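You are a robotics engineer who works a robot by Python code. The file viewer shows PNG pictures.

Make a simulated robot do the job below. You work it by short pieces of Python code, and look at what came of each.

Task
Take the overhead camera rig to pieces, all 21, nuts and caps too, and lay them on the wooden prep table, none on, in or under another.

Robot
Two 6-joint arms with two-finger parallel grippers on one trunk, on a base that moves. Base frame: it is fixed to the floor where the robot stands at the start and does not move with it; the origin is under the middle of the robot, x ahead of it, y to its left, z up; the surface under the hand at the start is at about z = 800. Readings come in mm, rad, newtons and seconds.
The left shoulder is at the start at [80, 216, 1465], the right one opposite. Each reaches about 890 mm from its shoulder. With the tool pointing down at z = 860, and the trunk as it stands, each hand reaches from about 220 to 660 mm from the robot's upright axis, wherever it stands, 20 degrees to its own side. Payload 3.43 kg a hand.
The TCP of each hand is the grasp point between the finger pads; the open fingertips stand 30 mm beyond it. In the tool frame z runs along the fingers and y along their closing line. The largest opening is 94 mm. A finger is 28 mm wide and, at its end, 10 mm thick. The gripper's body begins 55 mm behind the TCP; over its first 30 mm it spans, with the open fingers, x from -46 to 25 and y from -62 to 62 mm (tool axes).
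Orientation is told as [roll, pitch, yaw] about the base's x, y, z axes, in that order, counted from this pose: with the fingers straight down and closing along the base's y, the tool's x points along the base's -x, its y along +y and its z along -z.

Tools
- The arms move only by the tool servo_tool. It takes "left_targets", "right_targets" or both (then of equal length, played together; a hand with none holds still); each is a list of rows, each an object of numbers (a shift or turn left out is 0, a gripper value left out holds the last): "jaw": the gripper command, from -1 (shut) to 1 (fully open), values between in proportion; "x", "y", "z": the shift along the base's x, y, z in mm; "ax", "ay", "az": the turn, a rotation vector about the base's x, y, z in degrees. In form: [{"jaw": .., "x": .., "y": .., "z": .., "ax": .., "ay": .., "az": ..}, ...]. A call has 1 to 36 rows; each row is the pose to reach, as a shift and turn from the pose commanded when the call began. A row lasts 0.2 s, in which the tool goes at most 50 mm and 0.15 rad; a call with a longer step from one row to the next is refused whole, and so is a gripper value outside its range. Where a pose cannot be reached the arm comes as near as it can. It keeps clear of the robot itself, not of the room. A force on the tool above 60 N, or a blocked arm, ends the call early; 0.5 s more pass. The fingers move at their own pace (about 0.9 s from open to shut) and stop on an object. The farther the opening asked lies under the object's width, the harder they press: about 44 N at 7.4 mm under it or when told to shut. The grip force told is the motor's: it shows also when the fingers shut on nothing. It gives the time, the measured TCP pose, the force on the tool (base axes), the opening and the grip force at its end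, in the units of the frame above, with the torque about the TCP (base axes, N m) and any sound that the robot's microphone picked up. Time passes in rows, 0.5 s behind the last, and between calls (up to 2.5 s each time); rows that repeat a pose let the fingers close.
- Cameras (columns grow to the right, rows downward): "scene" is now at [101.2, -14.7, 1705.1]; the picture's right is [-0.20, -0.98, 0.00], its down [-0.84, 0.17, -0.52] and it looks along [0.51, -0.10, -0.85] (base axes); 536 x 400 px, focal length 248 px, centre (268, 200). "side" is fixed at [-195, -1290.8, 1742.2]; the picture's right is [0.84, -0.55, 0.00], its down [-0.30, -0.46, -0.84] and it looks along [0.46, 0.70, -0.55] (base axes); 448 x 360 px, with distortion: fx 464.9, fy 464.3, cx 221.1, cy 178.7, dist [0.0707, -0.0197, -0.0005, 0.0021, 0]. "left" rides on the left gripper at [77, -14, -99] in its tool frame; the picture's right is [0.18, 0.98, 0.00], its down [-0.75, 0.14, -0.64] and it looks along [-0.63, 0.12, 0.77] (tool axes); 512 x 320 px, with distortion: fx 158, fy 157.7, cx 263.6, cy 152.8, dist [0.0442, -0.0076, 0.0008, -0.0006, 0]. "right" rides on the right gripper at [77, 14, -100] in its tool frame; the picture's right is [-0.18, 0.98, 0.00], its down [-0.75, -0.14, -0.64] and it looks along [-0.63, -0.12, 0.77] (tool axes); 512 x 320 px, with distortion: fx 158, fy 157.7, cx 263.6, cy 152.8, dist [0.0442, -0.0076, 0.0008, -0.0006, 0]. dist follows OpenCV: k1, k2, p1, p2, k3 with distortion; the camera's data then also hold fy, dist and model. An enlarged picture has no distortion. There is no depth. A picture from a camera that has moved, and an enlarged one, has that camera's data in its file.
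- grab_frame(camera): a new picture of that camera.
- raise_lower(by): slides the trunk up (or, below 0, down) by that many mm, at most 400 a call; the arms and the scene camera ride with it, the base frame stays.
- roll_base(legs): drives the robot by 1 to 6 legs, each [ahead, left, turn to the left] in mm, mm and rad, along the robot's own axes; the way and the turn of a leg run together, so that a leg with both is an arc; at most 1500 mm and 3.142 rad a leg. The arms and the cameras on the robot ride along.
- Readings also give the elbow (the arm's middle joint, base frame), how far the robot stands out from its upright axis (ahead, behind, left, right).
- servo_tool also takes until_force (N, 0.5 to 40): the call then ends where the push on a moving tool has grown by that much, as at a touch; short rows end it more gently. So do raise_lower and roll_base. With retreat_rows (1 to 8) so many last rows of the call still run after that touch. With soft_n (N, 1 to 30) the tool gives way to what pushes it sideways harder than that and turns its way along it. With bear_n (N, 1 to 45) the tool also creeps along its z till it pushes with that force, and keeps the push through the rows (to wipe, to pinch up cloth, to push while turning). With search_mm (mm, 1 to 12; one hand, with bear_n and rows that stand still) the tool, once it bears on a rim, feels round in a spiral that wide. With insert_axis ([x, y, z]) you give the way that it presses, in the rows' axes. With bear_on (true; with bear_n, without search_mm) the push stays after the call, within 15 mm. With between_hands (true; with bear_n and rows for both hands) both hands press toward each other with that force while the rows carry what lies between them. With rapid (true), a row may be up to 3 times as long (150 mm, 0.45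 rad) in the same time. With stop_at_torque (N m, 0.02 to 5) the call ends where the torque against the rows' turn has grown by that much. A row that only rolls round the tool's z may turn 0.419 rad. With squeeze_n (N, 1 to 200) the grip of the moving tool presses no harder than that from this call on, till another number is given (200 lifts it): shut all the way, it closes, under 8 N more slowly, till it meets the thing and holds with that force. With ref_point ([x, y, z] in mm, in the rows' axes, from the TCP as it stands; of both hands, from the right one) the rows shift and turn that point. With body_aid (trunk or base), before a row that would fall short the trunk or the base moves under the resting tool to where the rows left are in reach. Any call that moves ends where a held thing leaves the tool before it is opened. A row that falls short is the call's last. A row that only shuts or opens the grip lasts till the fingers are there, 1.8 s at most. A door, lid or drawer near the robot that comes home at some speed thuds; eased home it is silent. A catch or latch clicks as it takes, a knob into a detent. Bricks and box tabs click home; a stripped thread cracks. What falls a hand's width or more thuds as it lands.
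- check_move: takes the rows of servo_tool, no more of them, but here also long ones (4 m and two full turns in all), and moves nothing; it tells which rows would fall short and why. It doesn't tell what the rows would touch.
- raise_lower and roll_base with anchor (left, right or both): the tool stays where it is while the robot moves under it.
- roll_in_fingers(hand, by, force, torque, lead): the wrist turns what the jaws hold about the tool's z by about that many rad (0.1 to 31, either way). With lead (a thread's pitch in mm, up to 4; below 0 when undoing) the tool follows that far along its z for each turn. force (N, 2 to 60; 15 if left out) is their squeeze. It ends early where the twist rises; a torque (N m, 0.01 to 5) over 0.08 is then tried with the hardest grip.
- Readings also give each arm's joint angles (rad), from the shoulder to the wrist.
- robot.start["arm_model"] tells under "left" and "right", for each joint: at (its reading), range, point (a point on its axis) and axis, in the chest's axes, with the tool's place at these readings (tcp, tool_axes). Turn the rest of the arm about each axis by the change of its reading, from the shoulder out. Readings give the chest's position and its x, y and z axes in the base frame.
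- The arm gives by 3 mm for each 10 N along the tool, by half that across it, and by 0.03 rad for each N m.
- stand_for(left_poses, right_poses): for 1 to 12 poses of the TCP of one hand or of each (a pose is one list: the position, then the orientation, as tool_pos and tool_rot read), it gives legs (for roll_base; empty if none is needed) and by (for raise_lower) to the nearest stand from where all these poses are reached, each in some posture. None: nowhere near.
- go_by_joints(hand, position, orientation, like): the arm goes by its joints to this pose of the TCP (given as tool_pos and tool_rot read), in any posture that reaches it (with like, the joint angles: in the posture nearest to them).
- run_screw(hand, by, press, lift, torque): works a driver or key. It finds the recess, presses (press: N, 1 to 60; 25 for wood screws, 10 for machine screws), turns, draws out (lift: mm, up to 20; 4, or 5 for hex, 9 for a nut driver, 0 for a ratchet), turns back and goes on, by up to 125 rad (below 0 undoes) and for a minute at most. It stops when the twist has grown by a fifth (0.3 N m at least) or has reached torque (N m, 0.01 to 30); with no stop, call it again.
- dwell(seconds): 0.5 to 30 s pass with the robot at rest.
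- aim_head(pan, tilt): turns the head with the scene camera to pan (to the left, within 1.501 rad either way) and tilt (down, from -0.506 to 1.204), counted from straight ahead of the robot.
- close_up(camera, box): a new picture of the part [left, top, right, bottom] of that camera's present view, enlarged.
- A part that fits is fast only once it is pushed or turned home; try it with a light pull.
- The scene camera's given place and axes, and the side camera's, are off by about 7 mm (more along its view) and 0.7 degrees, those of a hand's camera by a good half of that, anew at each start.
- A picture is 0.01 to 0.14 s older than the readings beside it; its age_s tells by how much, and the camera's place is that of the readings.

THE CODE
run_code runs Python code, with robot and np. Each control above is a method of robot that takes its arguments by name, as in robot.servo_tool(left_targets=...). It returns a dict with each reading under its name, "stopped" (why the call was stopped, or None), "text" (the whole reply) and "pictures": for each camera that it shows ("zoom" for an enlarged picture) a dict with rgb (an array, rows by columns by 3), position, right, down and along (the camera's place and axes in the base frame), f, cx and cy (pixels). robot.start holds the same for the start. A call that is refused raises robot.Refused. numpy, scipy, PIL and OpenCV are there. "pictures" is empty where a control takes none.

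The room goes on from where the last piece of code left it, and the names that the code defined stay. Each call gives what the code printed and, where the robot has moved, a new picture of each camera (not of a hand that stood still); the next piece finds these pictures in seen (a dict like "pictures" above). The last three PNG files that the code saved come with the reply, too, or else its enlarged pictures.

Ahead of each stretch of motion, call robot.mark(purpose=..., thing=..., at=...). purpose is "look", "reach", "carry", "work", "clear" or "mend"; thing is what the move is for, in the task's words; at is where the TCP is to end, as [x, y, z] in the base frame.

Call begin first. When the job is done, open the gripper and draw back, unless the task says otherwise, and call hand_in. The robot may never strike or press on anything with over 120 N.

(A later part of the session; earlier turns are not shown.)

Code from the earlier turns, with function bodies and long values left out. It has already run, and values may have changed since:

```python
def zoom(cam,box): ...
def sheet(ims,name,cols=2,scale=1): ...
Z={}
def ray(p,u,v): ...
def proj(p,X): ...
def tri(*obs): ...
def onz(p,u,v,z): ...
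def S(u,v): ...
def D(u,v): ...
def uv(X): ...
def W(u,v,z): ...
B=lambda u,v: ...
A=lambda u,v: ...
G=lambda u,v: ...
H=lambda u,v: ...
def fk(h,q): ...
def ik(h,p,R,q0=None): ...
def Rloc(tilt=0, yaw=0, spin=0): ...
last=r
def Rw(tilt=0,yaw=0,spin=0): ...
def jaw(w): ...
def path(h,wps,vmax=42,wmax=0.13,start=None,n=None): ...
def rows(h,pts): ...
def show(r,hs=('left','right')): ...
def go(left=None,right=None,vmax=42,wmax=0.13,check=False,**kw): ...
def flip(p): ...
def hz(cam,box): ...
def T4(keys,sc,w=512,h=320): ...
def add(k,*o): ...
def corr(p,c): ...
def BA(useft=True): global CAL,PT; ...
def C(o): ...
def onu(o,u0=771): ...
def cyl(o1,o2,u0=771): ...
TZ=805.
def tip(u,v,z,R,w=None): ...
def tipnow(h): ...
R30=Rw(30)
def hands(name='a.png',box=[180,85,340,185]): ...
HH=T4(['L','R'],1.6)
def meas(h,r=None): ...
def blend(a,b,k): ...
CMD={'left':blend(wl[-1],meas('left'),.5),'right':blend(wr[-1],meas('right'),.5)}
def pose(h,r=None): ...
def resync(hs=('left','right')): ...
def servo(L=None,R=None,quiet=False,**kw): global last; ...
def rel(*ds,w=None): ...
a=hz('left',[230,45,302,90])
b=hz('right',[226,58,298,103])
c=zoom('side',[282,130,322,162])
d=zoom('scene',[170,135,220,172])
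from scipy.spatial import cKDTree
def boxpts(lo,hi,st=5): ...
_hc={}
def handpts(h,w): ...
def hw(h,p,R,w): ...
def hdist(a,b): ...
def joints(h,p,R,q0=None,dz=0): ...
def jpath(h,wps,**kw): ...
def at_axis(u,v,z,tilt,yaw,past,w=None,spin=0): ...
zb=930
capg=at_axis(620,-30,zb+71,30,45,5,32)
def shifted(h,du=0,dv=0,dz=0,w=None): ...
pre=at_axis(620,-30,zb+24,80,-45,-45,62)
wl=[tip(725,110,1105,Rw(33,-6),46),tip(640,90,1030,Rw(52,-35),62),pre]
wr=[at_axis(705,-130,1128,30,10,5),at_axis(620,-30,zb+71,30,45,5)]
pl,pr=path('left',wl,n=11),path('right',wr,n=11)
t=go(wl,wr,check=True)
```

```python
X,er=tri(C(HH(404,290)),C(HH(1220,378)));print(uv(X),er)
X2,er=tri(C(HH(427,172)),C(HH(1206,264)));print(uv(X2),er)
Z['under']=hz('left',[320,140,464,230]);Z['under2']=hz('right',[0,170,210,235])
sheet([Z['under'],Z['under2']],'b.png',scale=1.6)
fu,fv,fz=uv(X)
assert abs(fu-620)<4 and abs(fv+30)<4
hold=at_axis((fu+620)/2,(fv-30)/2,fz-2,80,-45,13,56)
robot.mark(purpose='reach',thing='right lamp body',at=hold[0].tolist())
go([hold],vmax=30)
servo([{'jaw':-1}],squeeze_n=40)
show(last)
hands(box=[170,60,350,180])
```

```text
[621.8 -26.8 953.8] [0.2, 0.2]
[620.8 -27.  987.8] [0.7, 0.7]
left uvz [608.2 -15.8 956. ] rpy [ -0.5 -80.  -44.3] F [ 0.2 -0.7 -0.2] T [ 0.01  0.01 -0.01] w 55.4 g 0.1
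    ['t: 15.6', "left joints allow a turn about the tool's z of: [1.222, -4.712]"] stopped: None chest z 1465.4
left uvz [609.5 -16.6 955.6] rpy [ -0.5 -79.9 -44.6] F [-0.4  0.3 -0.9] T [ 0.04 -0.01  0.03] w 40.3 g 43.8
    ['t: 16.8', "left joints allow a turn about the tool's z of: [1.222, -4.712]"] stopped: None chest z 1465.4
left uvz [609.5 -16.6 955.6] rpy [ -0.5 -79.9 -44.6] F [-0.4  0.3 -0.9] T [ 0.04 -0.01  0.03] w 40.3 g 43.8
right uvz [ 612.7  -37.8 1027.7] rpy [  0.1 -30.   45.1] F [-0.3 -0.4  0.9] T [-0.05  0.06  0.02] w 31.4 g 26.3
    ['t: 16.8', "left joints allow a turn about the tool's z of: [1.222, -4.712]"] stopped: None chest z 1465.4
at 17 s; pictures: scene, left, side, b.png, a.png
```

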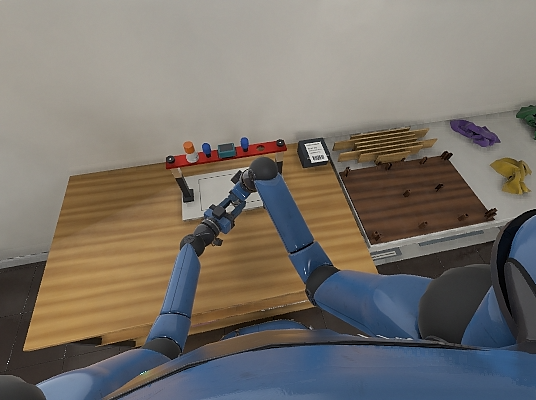

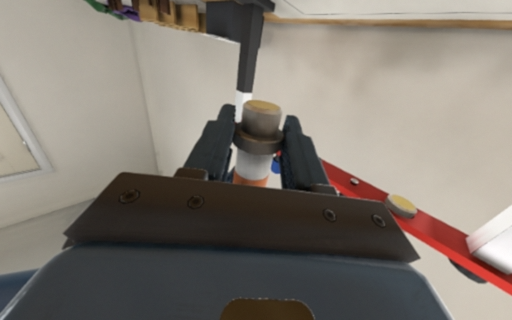

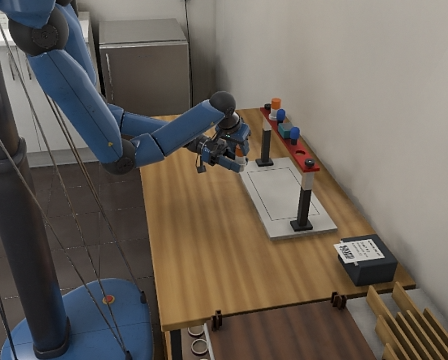

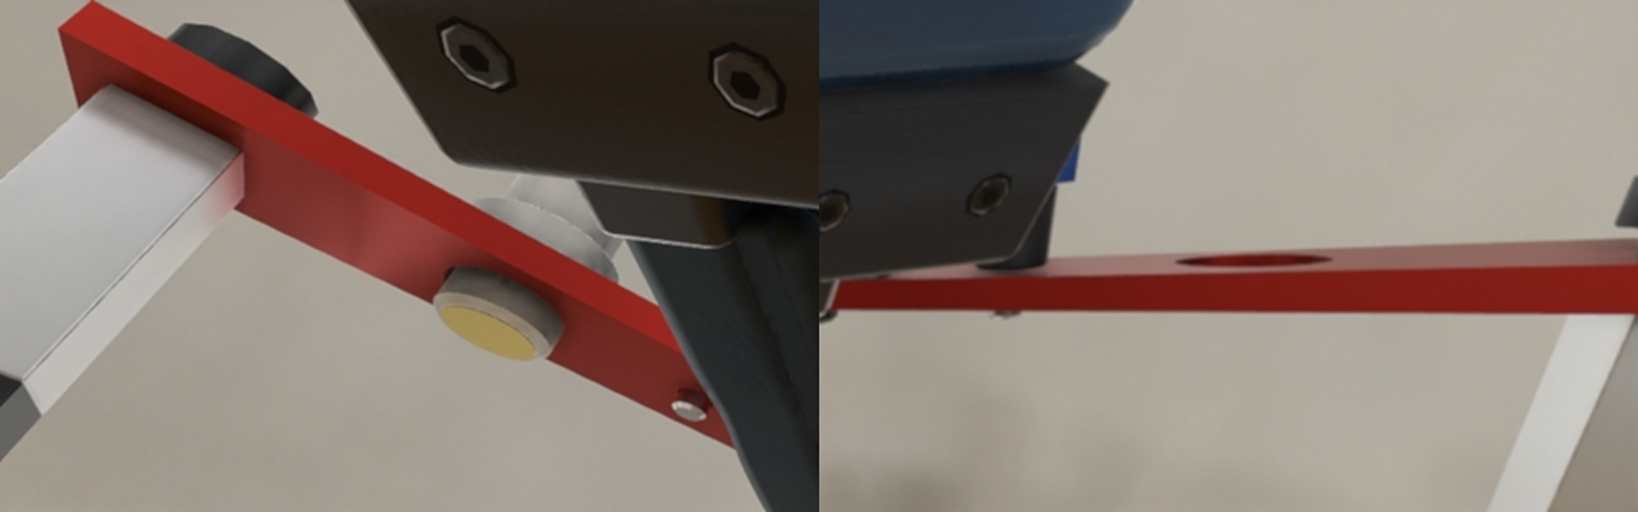

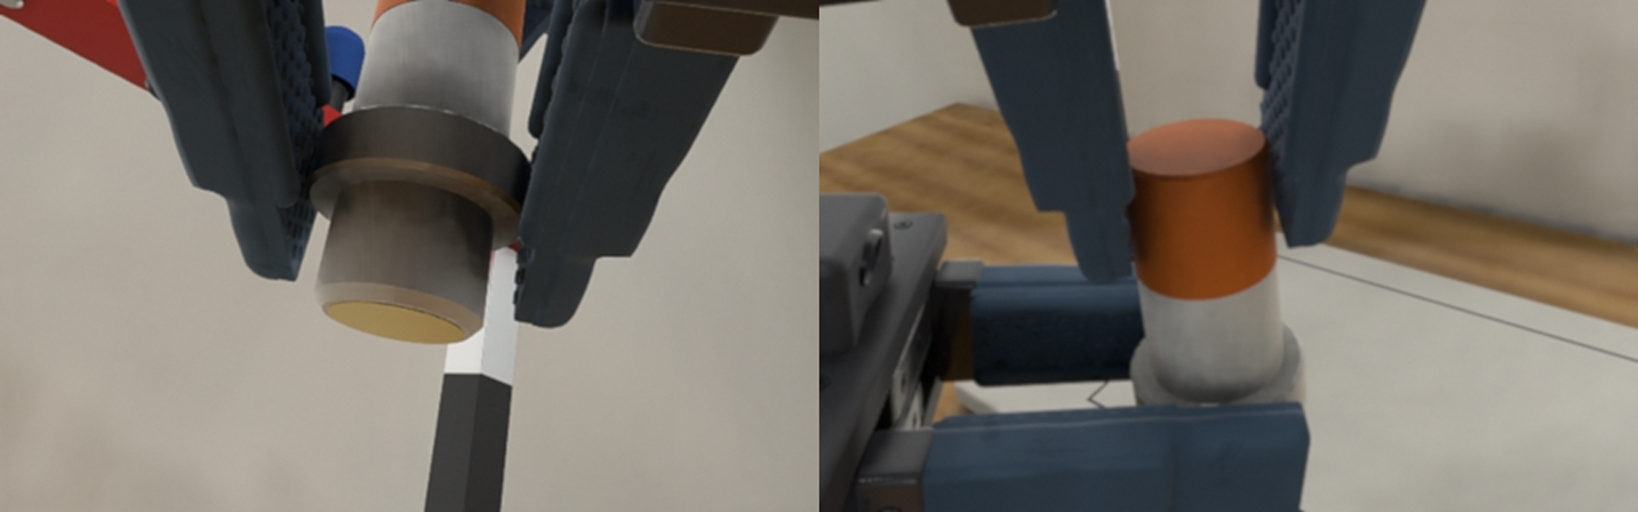

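```python
before=pose('right')
robot.mark(purpose='work',thing='right lamp cap',at=(CMD['right'][0]+[0,0,14]).tolist())
servo(None,rel(*[(0,0,z) for z in (2,4,6,8,10,12,14)]),until_force=14,squeeze_n=35)
show(last,['left'])
hands(box=[170,70,350,190])
```

```text
right uvz [ 612.1  -36.3 1041.9] rpy [  0.1 -30.   45. ] F [-0.2  1.  -0.3] T [-0.02 -0.01  0.02] w 31.4 g 34.3
    ['t: 18.9', "right joints allow a turn about the tool's z of: [3.316, -2.443]", 'heard: pop'] stopped: None chest z 1465.4
left uvz [609.7 -16.5 956. ] rpy [ -0.6 -80.  -44.7] F [0.  0.  0.3] T [-0.01  0.04 -0.02] w 40.3 g 44.1
    ['t: 18.9', "right joints allow a turn about the tool's z of: [3.316, -2.443]", 'heard: pop'] stopped: None chest z 1465.4
at 19 s; pictures: scene, right, side, a.png
```

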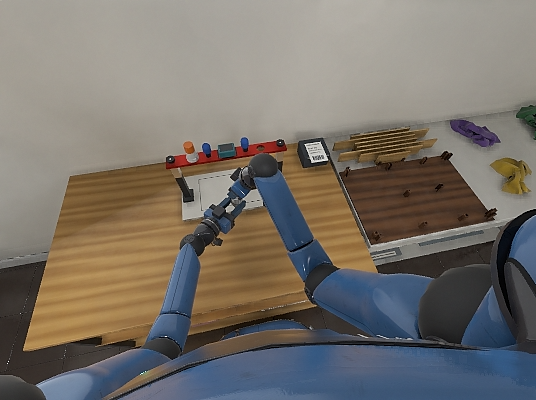

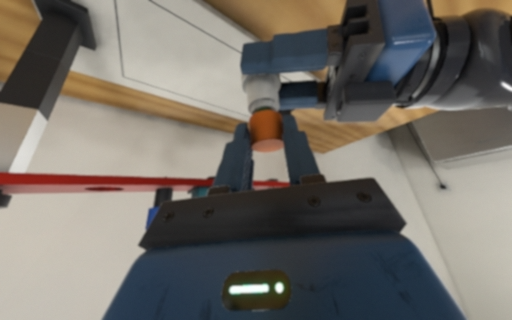

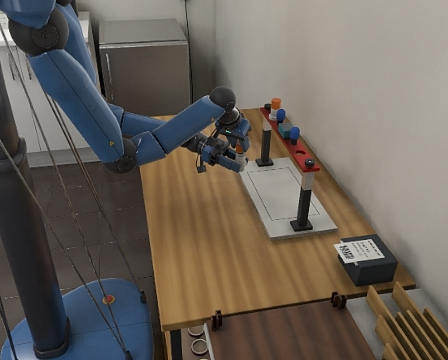

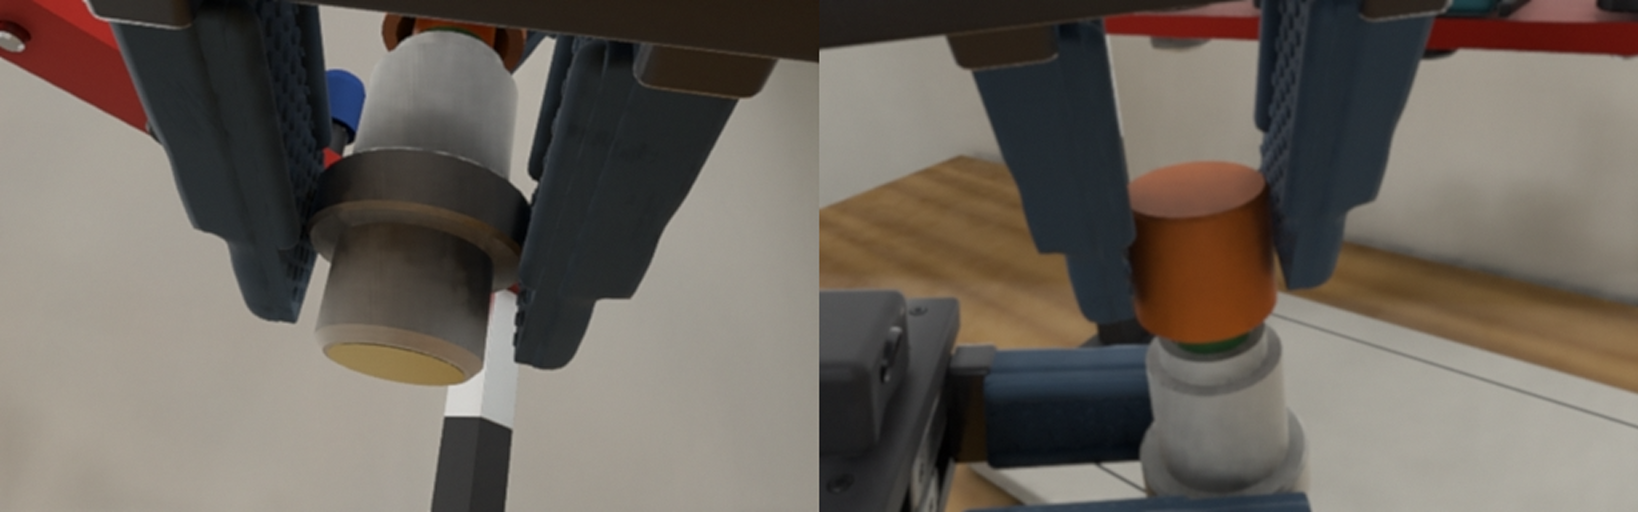

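```python
def touch(hs,dz=12,f=3,step=3):
    rs=rel(*[(0,0,-z) for z in np.arange(step,dz+.1,step)])
    r=servo(rs if 'left' in hs else None,rs if 'right' in hs else None,until_force=f)
    for h in hs: print('tip',h,tipnow(h))
    return r
def ok(left=None,right=None,**kw):
    L=rows('left',path('left',left,**kw)) if left else None
    R=rows('right',path('right',right,**kw)) if right else None
    if L and R:
        n=max(len(L),len(R));pl=path('left',left,n=n,**kw);pr=path('right',right,n=n,**kw);L=rows('left',pl);R=rows('right',pr)
    elif L: pl=path('left',left,**kw);pr=[pose('right')+(None,)]*len(pl)
    else: pr=path('right',right,**kw);pl=[pose('left')+(None,)]*len(pr)
    ds=[round(hdist((a[0],a[1],a[2] or last['left_gripper_width']),(b[0],b[1],b[2] or last['right_gripper_width']))) for a,b in zip(pl,pr)]
    a={}
    if L:a['left_targets']=L
    if R:a['right_targets']=R
    t=robot.check_move(**a)['text'];print(len(pl),'rows',t,'hand gap',ds)
    assert 'every row is in reach' in t and min(ds)>1
wr=[shifted('right',dz=24),at_axis(618,-110,1035,30,32,5),at_axis(620,-400,880,30,0,5),at_axis(620,-425,TZ+12+6,30,0,5)]
ok(None,wr)
robot.mark(purpose='carry',thing='right lamp cap',at=wr[-1][0].tolist())
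for p,R,w in path('right',wr)[:4]: print(uv(p+30*R[:,2]))
```

```text
13 rows every row is in reach hand gap [43, 61, 72, 94, 121, 150, 181, 206, 229, 254, 279, 297, 303]
[ 623.2  -27.  1039.4]
[ 622.4  -69.5 1037.4]
[ 622.3 -112.  1034.5]
[ 623.1 -153.9 1027.3]
at 19 s; pictures: scene, side
```

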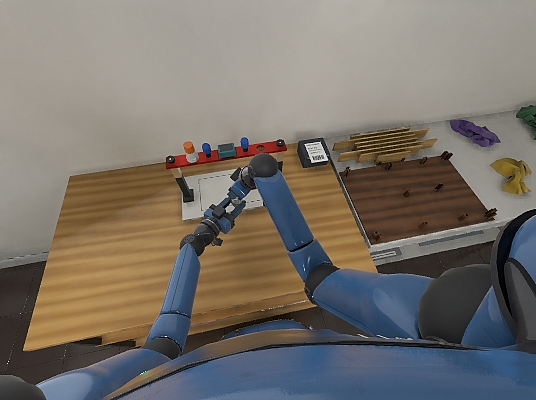

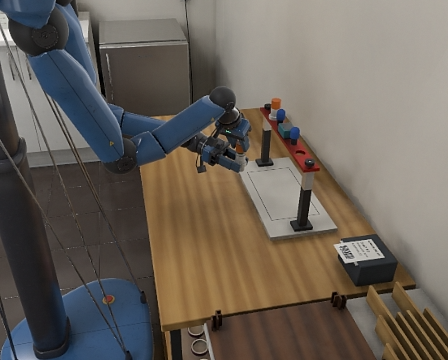

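```python
def plan(*segs):
    """segs: (left wps, right wps, vmax)"""
    st={h:pose(h) for h in('left','right')};out={'left':[],'right':[]};used=set()
    for sg in segs:
        vm=sg[2] if len(sg)>2 else 42
        d={h:w for h,w in zip(('left','right'),sg[:2]) if w};used|=set(d)
        n=max(len(path(h,w,vm,start=st[h])) for h,w in d.items())
        for h in out:
            pts=path(h,d[h],vm,start=st[h],n=n) if h in d else [st[h]+(None,)]*n
            out[h]+=pts;st[h]=pts[-1][:2]
    return out,used
def run(*segs,dry=False,**kw):
    out,used=plan(*segs)
    ws={h:last[h+'_gripper_width'] for h in out};ds=[];mz=[]
    for a,b in zip(out['left'],out['right']):
        if a[2] is not None: ws['left']=a[2]
        if b[2] is not None: ws['right']=b[2]
        A_,B_=(a[0],a[1],ws['left']),(b[0],b[1],ws['right'])
        ds.append(round(hdist(A_,B_)));mz.append(min(hw('left',*A_)[:,2].min(),hw('right',*B_)[:,2].min()))
    R_={h:(rows(h,out[h]) if h in used else None) for h in out}
    t=robot.check_move(**{h+'_targets':x for h,x in R_.items() if x})['text']
    print(len(ds),'rows;',t,'; hand gap',min(ds),'; over table',round(min(mz)-TZ,1))
    if dry: return out
    assert 'every row is in reach' in t and min(ds)>=1 and min(mz)>TZ-1
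    return servo(R_['left'],R_['right'],**kw)
run((None,[shifted('right',dz=24)],25),(None,wr[1:]))
touch(['right'])
hands(box=[170,70,350,190])
Z['bat']=zoom('scene',[215,175,265,212]);Z['bat2']=zoom('side',[215,138,265,178]);Z['bat']['cam']='scene';Z['bat2']['cam']='side'
sheet([Z['bat'],Z['bat2']],'b.png',scale=1.5)
```

```text
15 rows; every row is in reach ; hand gap 38 ; over table 11.0
right uvz [ 610.3 -426.9  848.1] rpy [  0.2 -29.9  -0.1] F [0.3 0.  0. ] T [0.02 0.02 0.  ] w 31.4 g 34.7
    ['t: 23.1', "right joints allow a turn about the tool's z of: [3.491, -2.443]"] stopped: None chest z 1465.4
right uvz [ 610.6 -424.8  837.6] rpy [  0.4 -29.9  -0. ] F [0.  0.4 2.4] T [ 0.01 -0.07  0.02] w 31.4 g 34.4
    ['t: 24.1', "right joints allow a turn about the tool's z of: [3.491, -2.269]"] stopped: None chest z 1465.5
tip right [ 625.2 -425.3  811. ]
at 24 s; pictures: scene, right, side, a.png, b.png
```

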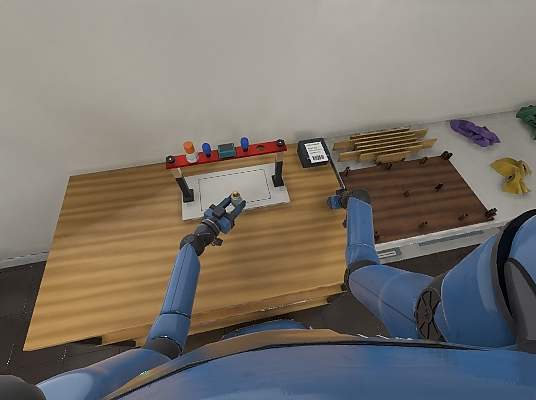

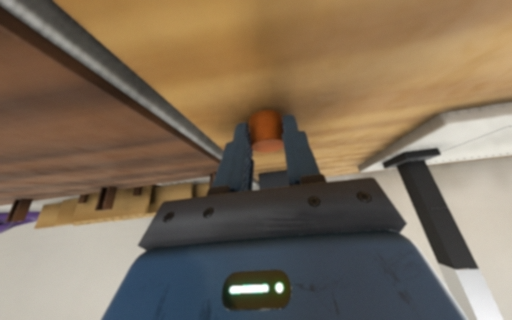

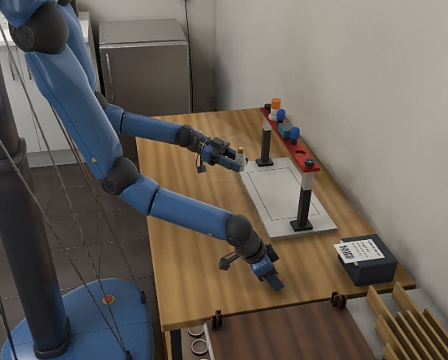

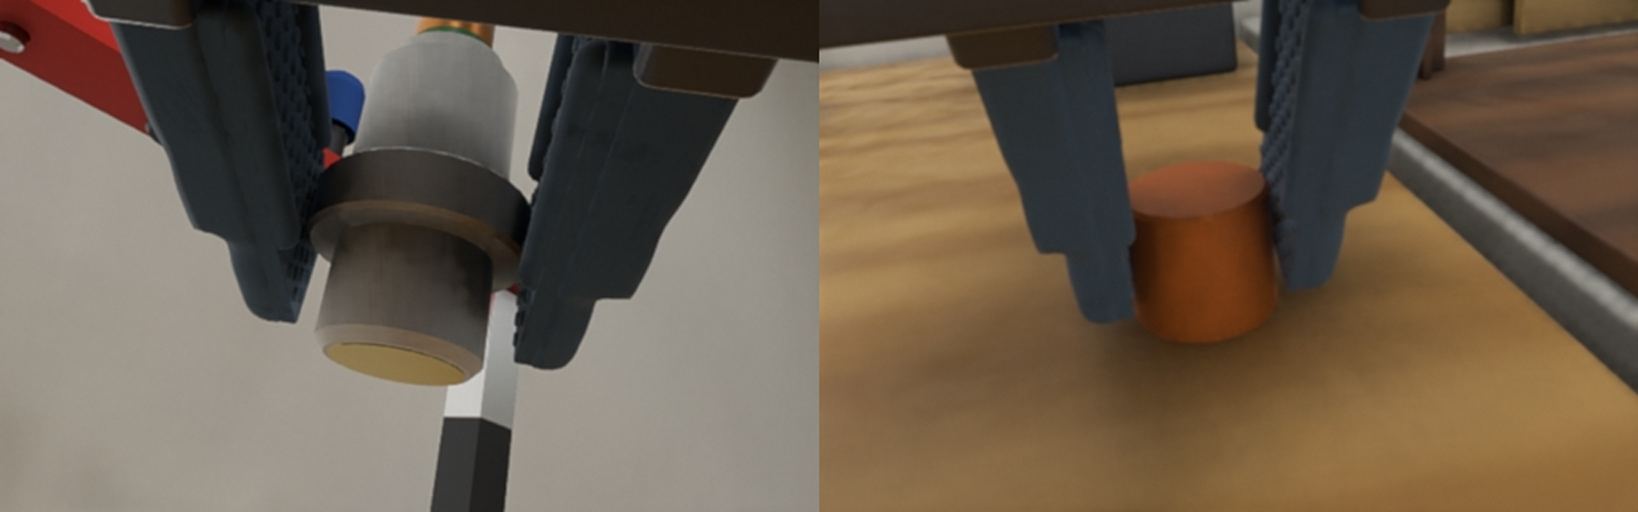

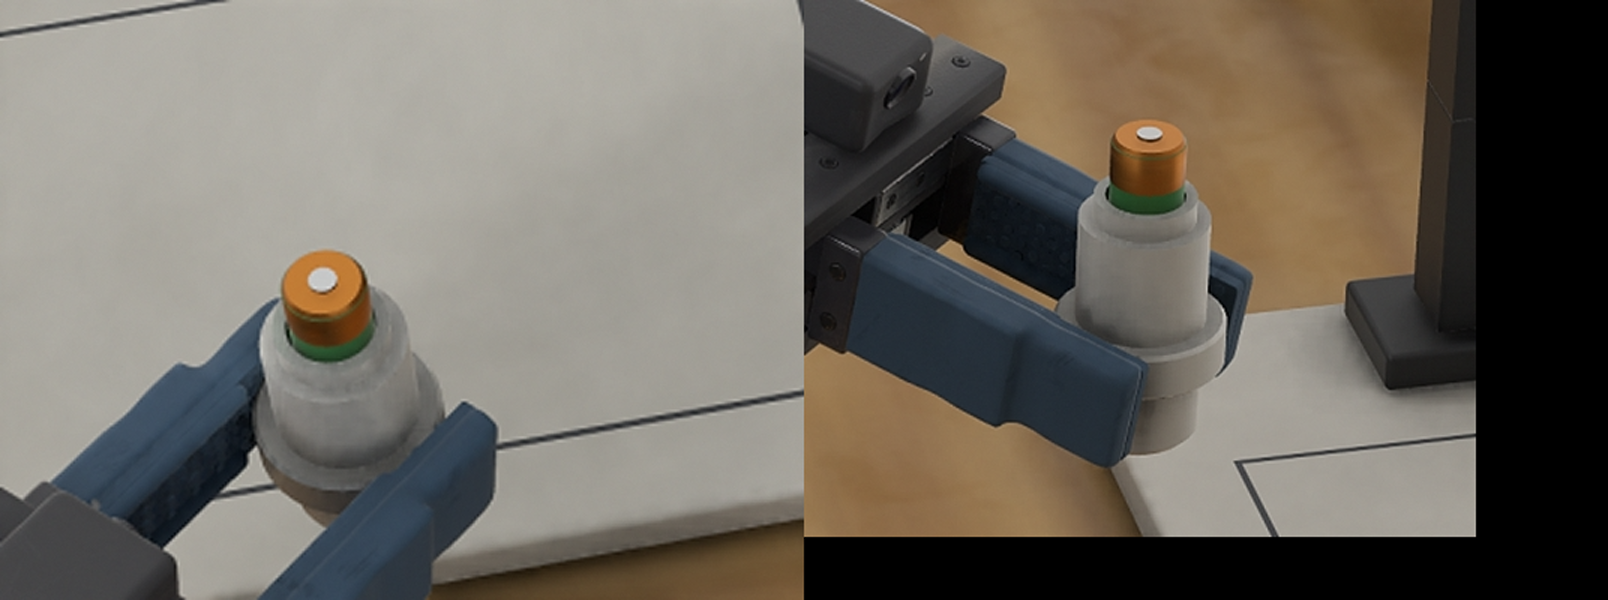

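```python
TZ=800.
BB=T4(['bat','bat2'],1.5,536,400)
X,er=tri(C(BB(322,280)),C(BB(1149,135)));print('bat top',uv(X),er)
print(cyl(BB(1110,139),BB(1187,139),uv(X)[0]),cyl(BB(1093,198),BB(1198,199),uv(X)[0]),cyl(BB(1078,220),BB(1211,222),uv(X)[0]))
def release(hs,w,**kw):
    r=[{'jaw':jaw(w)}]
    return servo(r if 'left' in hs else None,r if 'right' in hs else None,quiet=True,**kw)
def grip(hs,n):
    r=[{'jaw':-1}]
    return servo(r if 'left' in hs else None,r if 'right' in hs else None,squeeze_n=n)
robot.mark(purpose='clear',thing='right lamp cap',at=(CMD['right'][0]+[0,0,40]).tolist())
release(['right'],42)
bg=at_axis(620.5,-29,1001.5,12,45,1,34)
robot.mark(purpose='reach',thing='right lamp battery',at=bg[0].tolist())
run((None,[at_axis(612,-420,855,30,0,5,42),at_axis(612,-150,1030,16,32,1,34),at_axis(619,-36,1035,12,45,1,34),]),(None,[bg],25))
hands(box=[170,70,350,190])
```

```text
bat top [ 619.6  -28.4 1012.7] [0.2, 0.2]
(array([ 619.6,  -27.4, 1010.9]), np.float64(18.2)) (array([619.6, -26.8, 994.4]), np.float64(25.0)) (array([619.6, -26.7, 988.2]), np.float64(31.7))
16 rows; every row is in reach ; hand gap 26 ; over table 27.6
right uvz [ 617.3  -32.6 1031.1] rpy [  0.1 -12.   44.8] F [ 0.6 -0.5  1. ] T [0.   0.   0.01] w 34.3 g 0.1
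    ['t: 28.8', "right joints allow a turn about the tool's z of: [3.316, -2.443]"] stopped: None chest z 1465.4
at 29 s; pictures: scene, right, side, a.png
```

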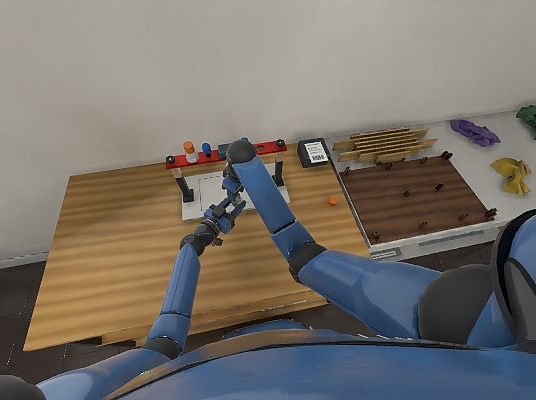

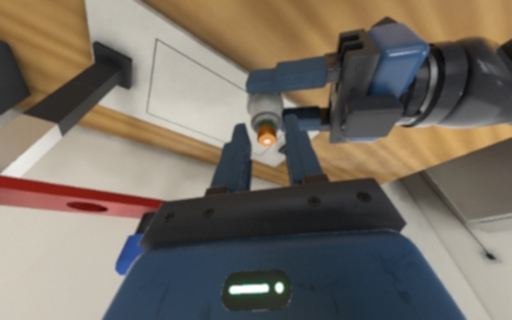

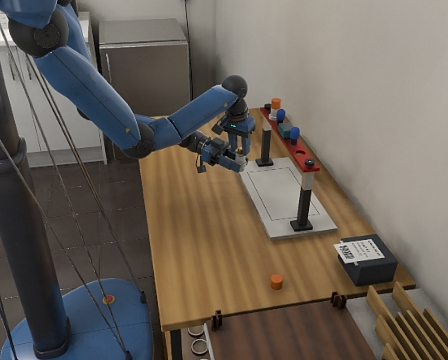

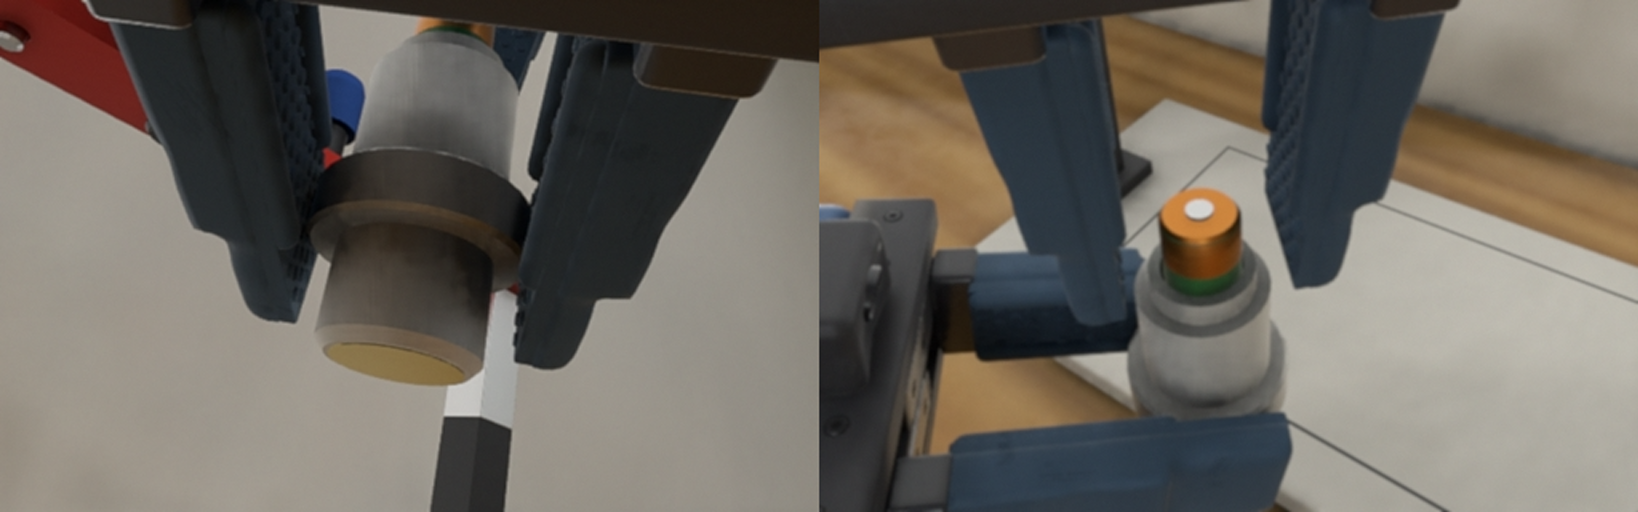

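```python
grip(['right'],20)
robot.mark(purpose='work',thing='right lamp battery',at=(CMD['right'][0]+[0,0,60]).tolist())
run((None,[shifted('right',dz=60)],16))
hands(box=[170,60,350,180])
Z['bat2']=zoom('side',[215,120,275,168]);Z['bat2']['cam']='side';sheet([Z['bat2']],'b.png',cols=1,scale=1.5)
```

```text
right uvz [ 617.5  -33.  1031.3] rpy [  0.1 -12.   44.8] F [ 0.9 -0.6  0.5] T [ 0.01 -0.01 -0.01] w 16.7 g 17.6
    ['t: 30.5', "right joints allow a turn about the tool's z of: [3.316, -2.443]"] stopped: None chest z 1465.4
5 rows; every row is in reach ; hand gap 36 ; over table 61.5
right uvz [ 616.1  -32.9 1090.2] rpy [  0.1 -12.   44.8] F [ 0.6 -0.1 -0.6] T [0.01 0.01 0.  ] w 16.7 g 17.4
    ['t: 31.9', "right joints allow a turn about the tool's z of: [3.316, -2.618]"] stopped: None chest z 1465.4
at 32 s; pictures: scene, right, side, a.png, b.png
```

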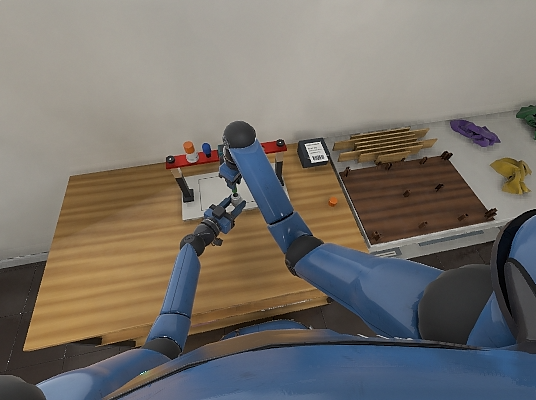

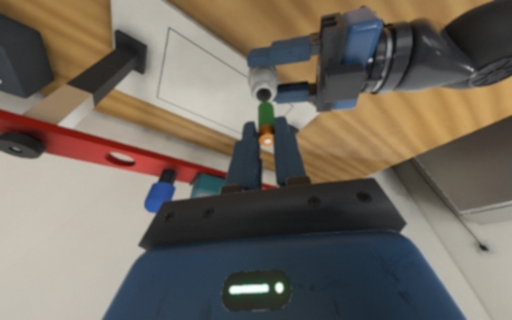

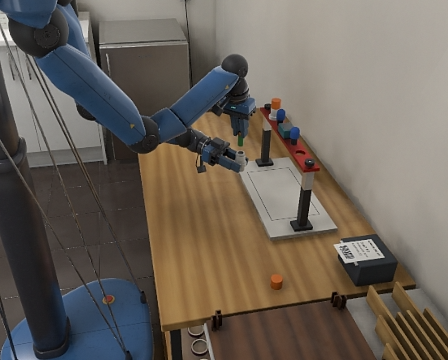

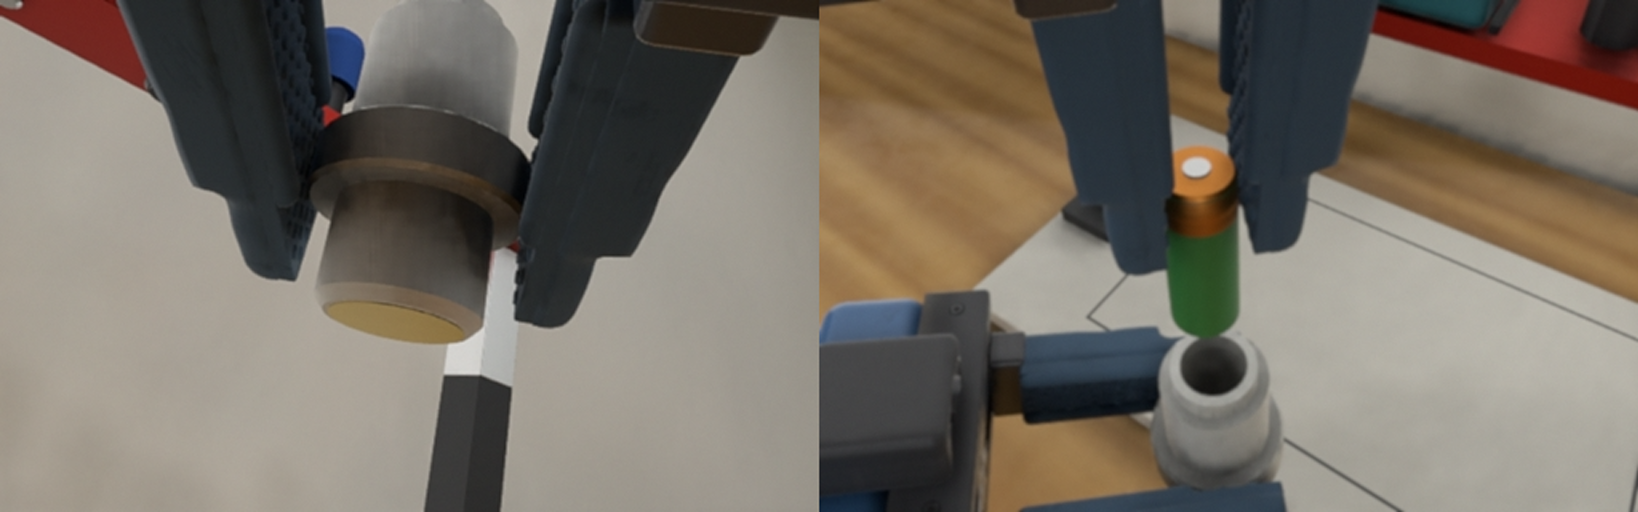

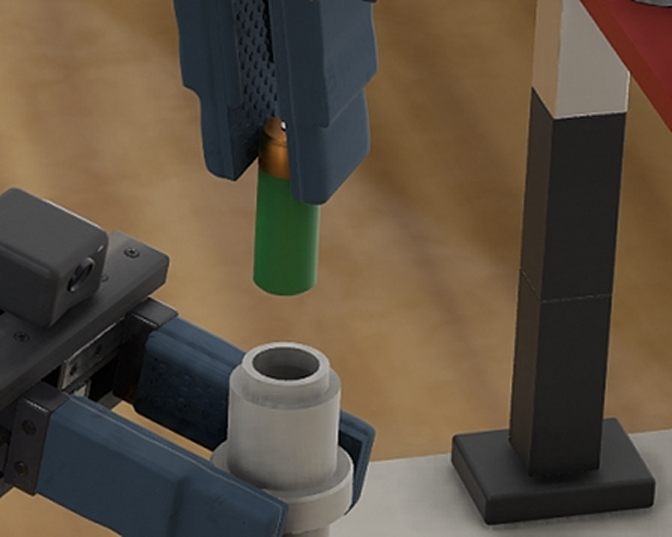

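```python
t_,e1=tri(C(HH(1196,168)),C((Z['bat2'],289/1.5,128/1.5)));b_,e2=tri(C(HH(1205,309)),C((Z['bat2'],284/1.5,281/1.5)))
print(uv(t_),e1,uv(b_),e2,tipnow('right'))
hb=tipnow('right')[2]-b_[2];print(hb)
assert 33<hb<45 and np.linalg.norm((t_-b_)[:2])<3.5
dst=at_axis(620,-340,TZ+hb+5,12,0,1.5)
robot.mark(purpose='carry',thing='right lamp battery',at=dst[0].tolist())
run((None,[at_axis(620,-120,1050,12,32,1.5),at_axis(620,-325,890,12,0,1.5),dst]))
touch(['right'],dz=8,step=2,f=2)
hands(box=[170,60,350,180])
Z['in']=zoom('scene',[222,182,252,204]);sheet([Z['in']],'b.png',cols=1)
```

```text
[ 618.5  -28.8 1073.1] [1.4, 1.4] [ 619.1  -27.7 1023.5] [1.1, 1.1] [ 621.2  -28.4 1061.4]
37.90000000000009
11 rows; every row is in reach ; hand gap 77 ; over table 40.0
right uvz [ 613.8 -339.6  871.4] rpy [ -0.1 -12.    0. ] F [ 0.9 -0.2 -0.9] T [ 0.01 -0.01  0.  ] w 16.7 g 17.7
    ['t: 34.7', "right joints allow a turn about the tool's z of: [3.142, -2.618]"] stopped: None chest z 1465.4
right uvz [ 614.9 -340.8  868.5] rpy [ -0.1 -11.9   0. ] F [ 0.4 -0.1  1.3] T [-0.02 -0.01 -0.05] w 16.7 g 17.3
    ['t: 36.0', "right joints allow a turn about the tool's z of: [3.142, -2.618]", "stopped in row 4 (right hand): the force on the tool changed by as much as was asked; the commanded pose now lies on the row's line, as far along as the tool got"] stopped: stopped in row 4 (right hand): the force on the tool changed by as much as was asked; the commanded pose now lies on the row's line, as far along as the tool got chest z 1465.4
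tip right [ 621.1 -340.9  839.1]
at 36 s; pictures: scene, right, side, a.png, b.png
```

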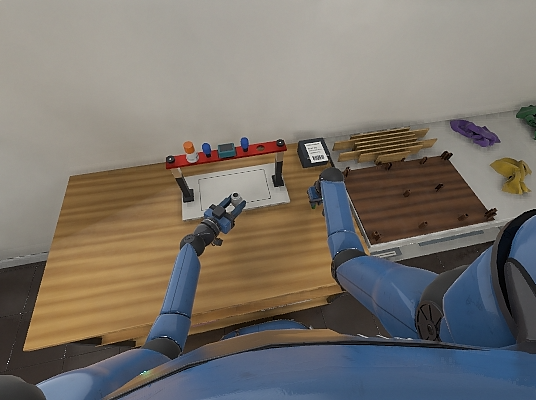

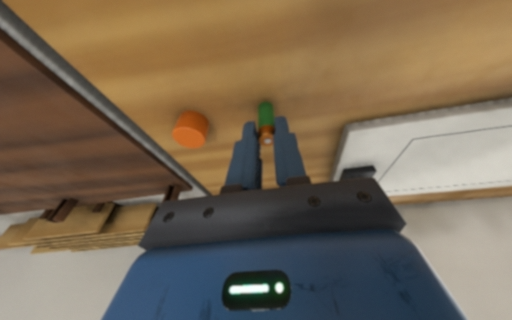

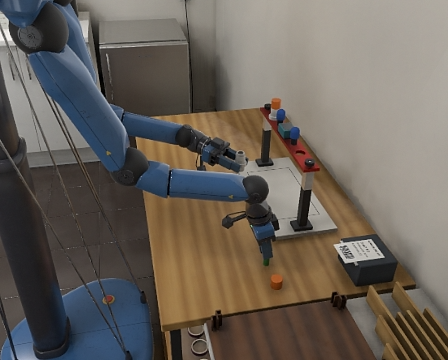

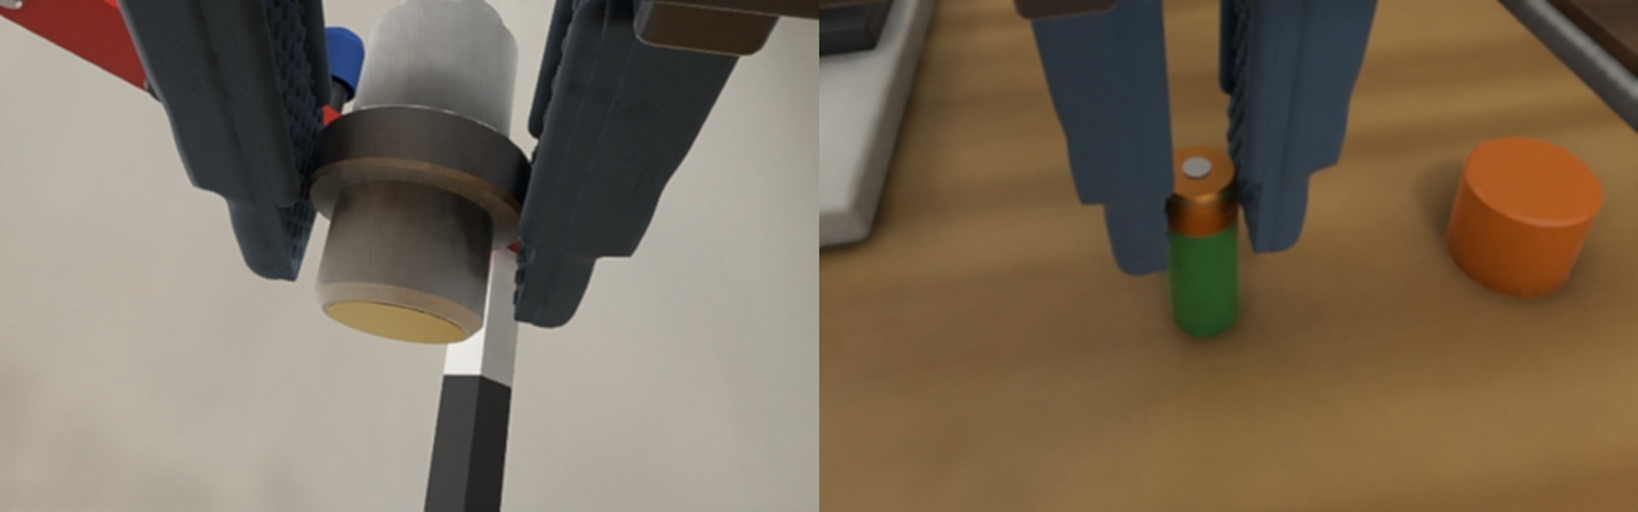

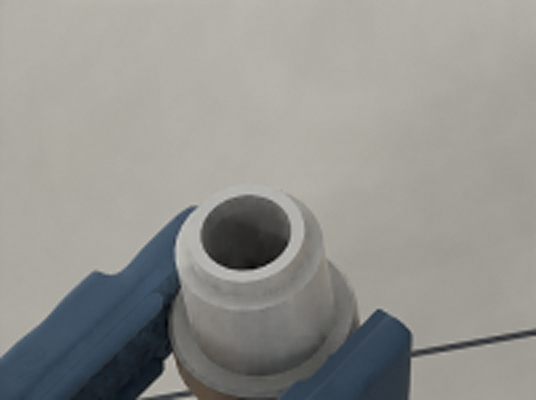

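```python
robot.mark(purpose='clear',thing='right lamp battery',at=(CMD['right'][0]+[0,0,30]).tolist())
release(['right'],30)
lg=at_axis(620.5,-28.3,973.5,12,45,2,46)
robot.mark(purpose='reach',thing='right lamp body',at=lg[0].tolist())
run((None,[at_axis(617,-340,876,12,0,1,36),at_axis(615,-130,1010,12,34,1,46),at_axis(620,-34,1018,12,45,2,46)]),(None,[lg],25))
print(tipnow('right'))
assert np.linalg.norm(last['right_wrist_force'])<3
grip(['right'],25)
hands(box=[170,60,350,180])
```

```text
14 rows; every row is in reach ; hand gap 5 ; over table 59.9
right uvz [ 616.4  -32.2 1001.7] rpy [ -0.1 -12.2  45.2] F [-0.1  0.9  0. ] T [ 0.02  0.01 -0.03] w 45.7 g 0.1
    ['t: 40.1', "right joints allow a turn about the tool's z of: [3.316, -2.443]"] stopped: None chest z 1465.4
[621.6 -27.1 973.2]
right uvz [ 616.9  -31.8 1002.2] rpy [ -0.2 -12.2  45.1] F [ 1.5 -2.   0.2] T [-0.13 -0.2  -0.03] w 31.1 g 25.5
    ['t: 41.4', "right joints allow a turn about the tool's z of: [3.316, -2.443]"] stopped: None chest z 1465.4
at 41 s; pictures: scene, right, side, a.png
```

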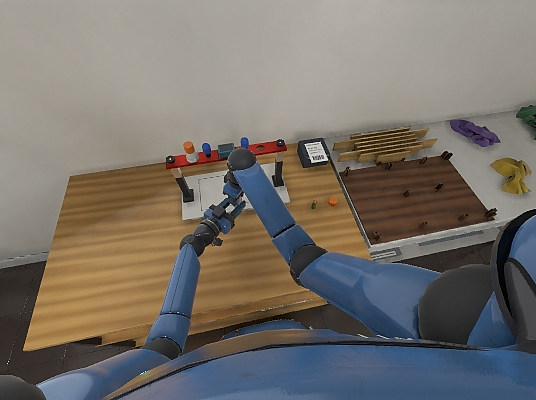

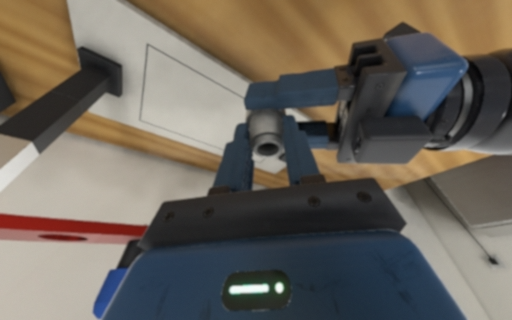

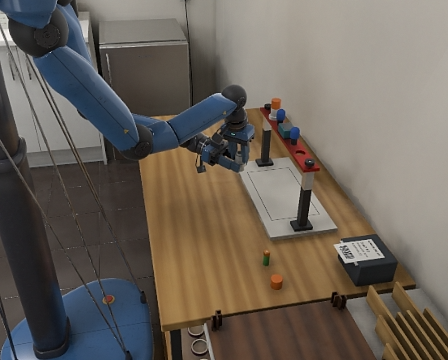

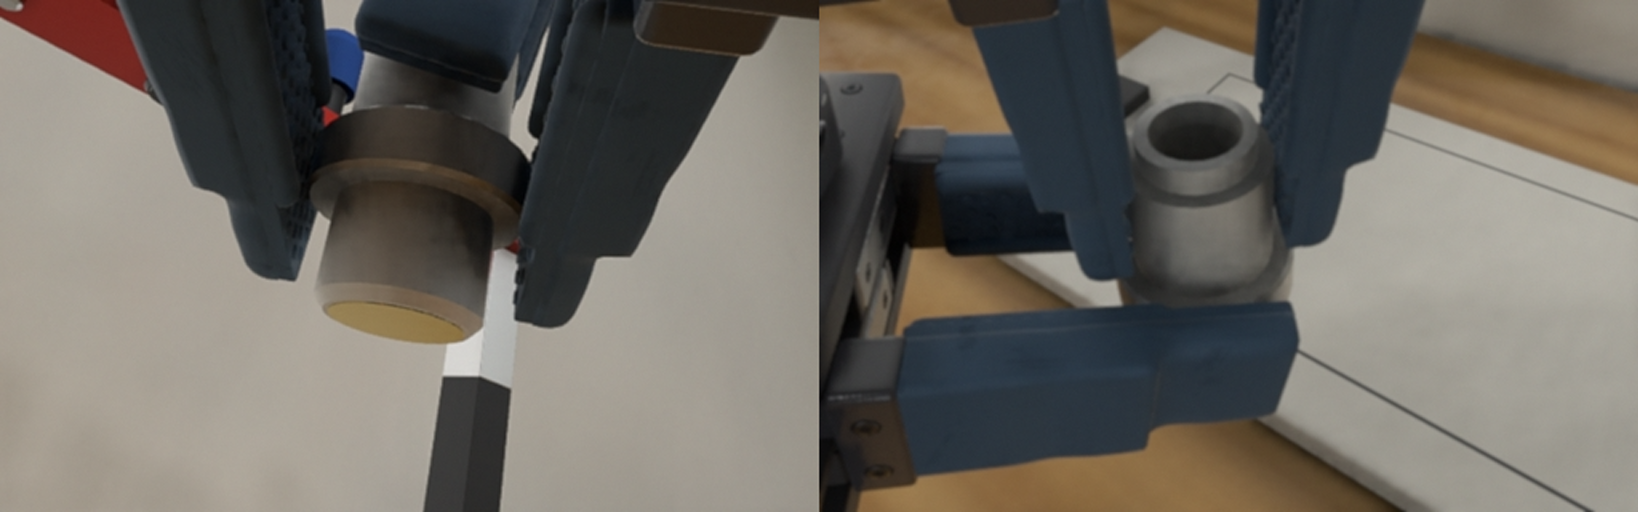

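```python
dst=at_axis(530,-425,TZ+44+5,12,0,2)
robot.mark(purpose='carry',thing='right lamp body',at=dst[0].tolist())
release(['left'],56)
wl=[at_axis(620,-28,960,80,-45,-40,56),tip(620,85,1030,Rw(52,-35),46),tip(725,98,1110,Rw(33,-2),46)]
wr=[at_axis(626,-45,975,12,42,2),at_axis(560,-250,945,12,18,2),at_axis(531,-415,880,12,0,2)]
run((wl,wr),([tip(776,97,1094,R30,46)],[dst],30))
touch(['right'],dz=8,step=2,f=2.5)
hands(box=[170,60,350,180])
```

```text
15 rows; every row is in reach ; hand gap 10 ; over table 46.1
left uvz [ 762.6   97.2 1120.1] rpy [ -0.1 -30.1  -0.1] F [-0.3 -0.3 -0.2] T [ 0.   -0.01  0.03] w 45.6 g 0.0
right uvz [ 526.3 -424.4  877.3] rpy [ -0.2 -11.7  -0.1] F [-0.2  0.2 -0.5] T [-0.02 -0.02  0.01] w 31.1 g 26.0
    ['t: 46.1', "left joints allow a turn about the tool's z of: [3.142, -2.793]", "right joints allow a turn about the tool's z of: [3.491, -2.443]"] stopped: None chest z 1465.4
right uvz [ 527.1 -425.5  871. ] rpy [ -0.2 -11.8  -0.1] F [0.3 1.  0.5] T [-0.01 -0.05 -0.01] w 31.1 g 25.4
    ['t: 47.1', "right joints allow a turn about the tool's z of: [3.491, -2.443]"] stopped: None chest z 1465.4
tip right [ 532.5 -425.1  841. ]
at 47 s; pictures: scene, right, left, side, a.png
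```

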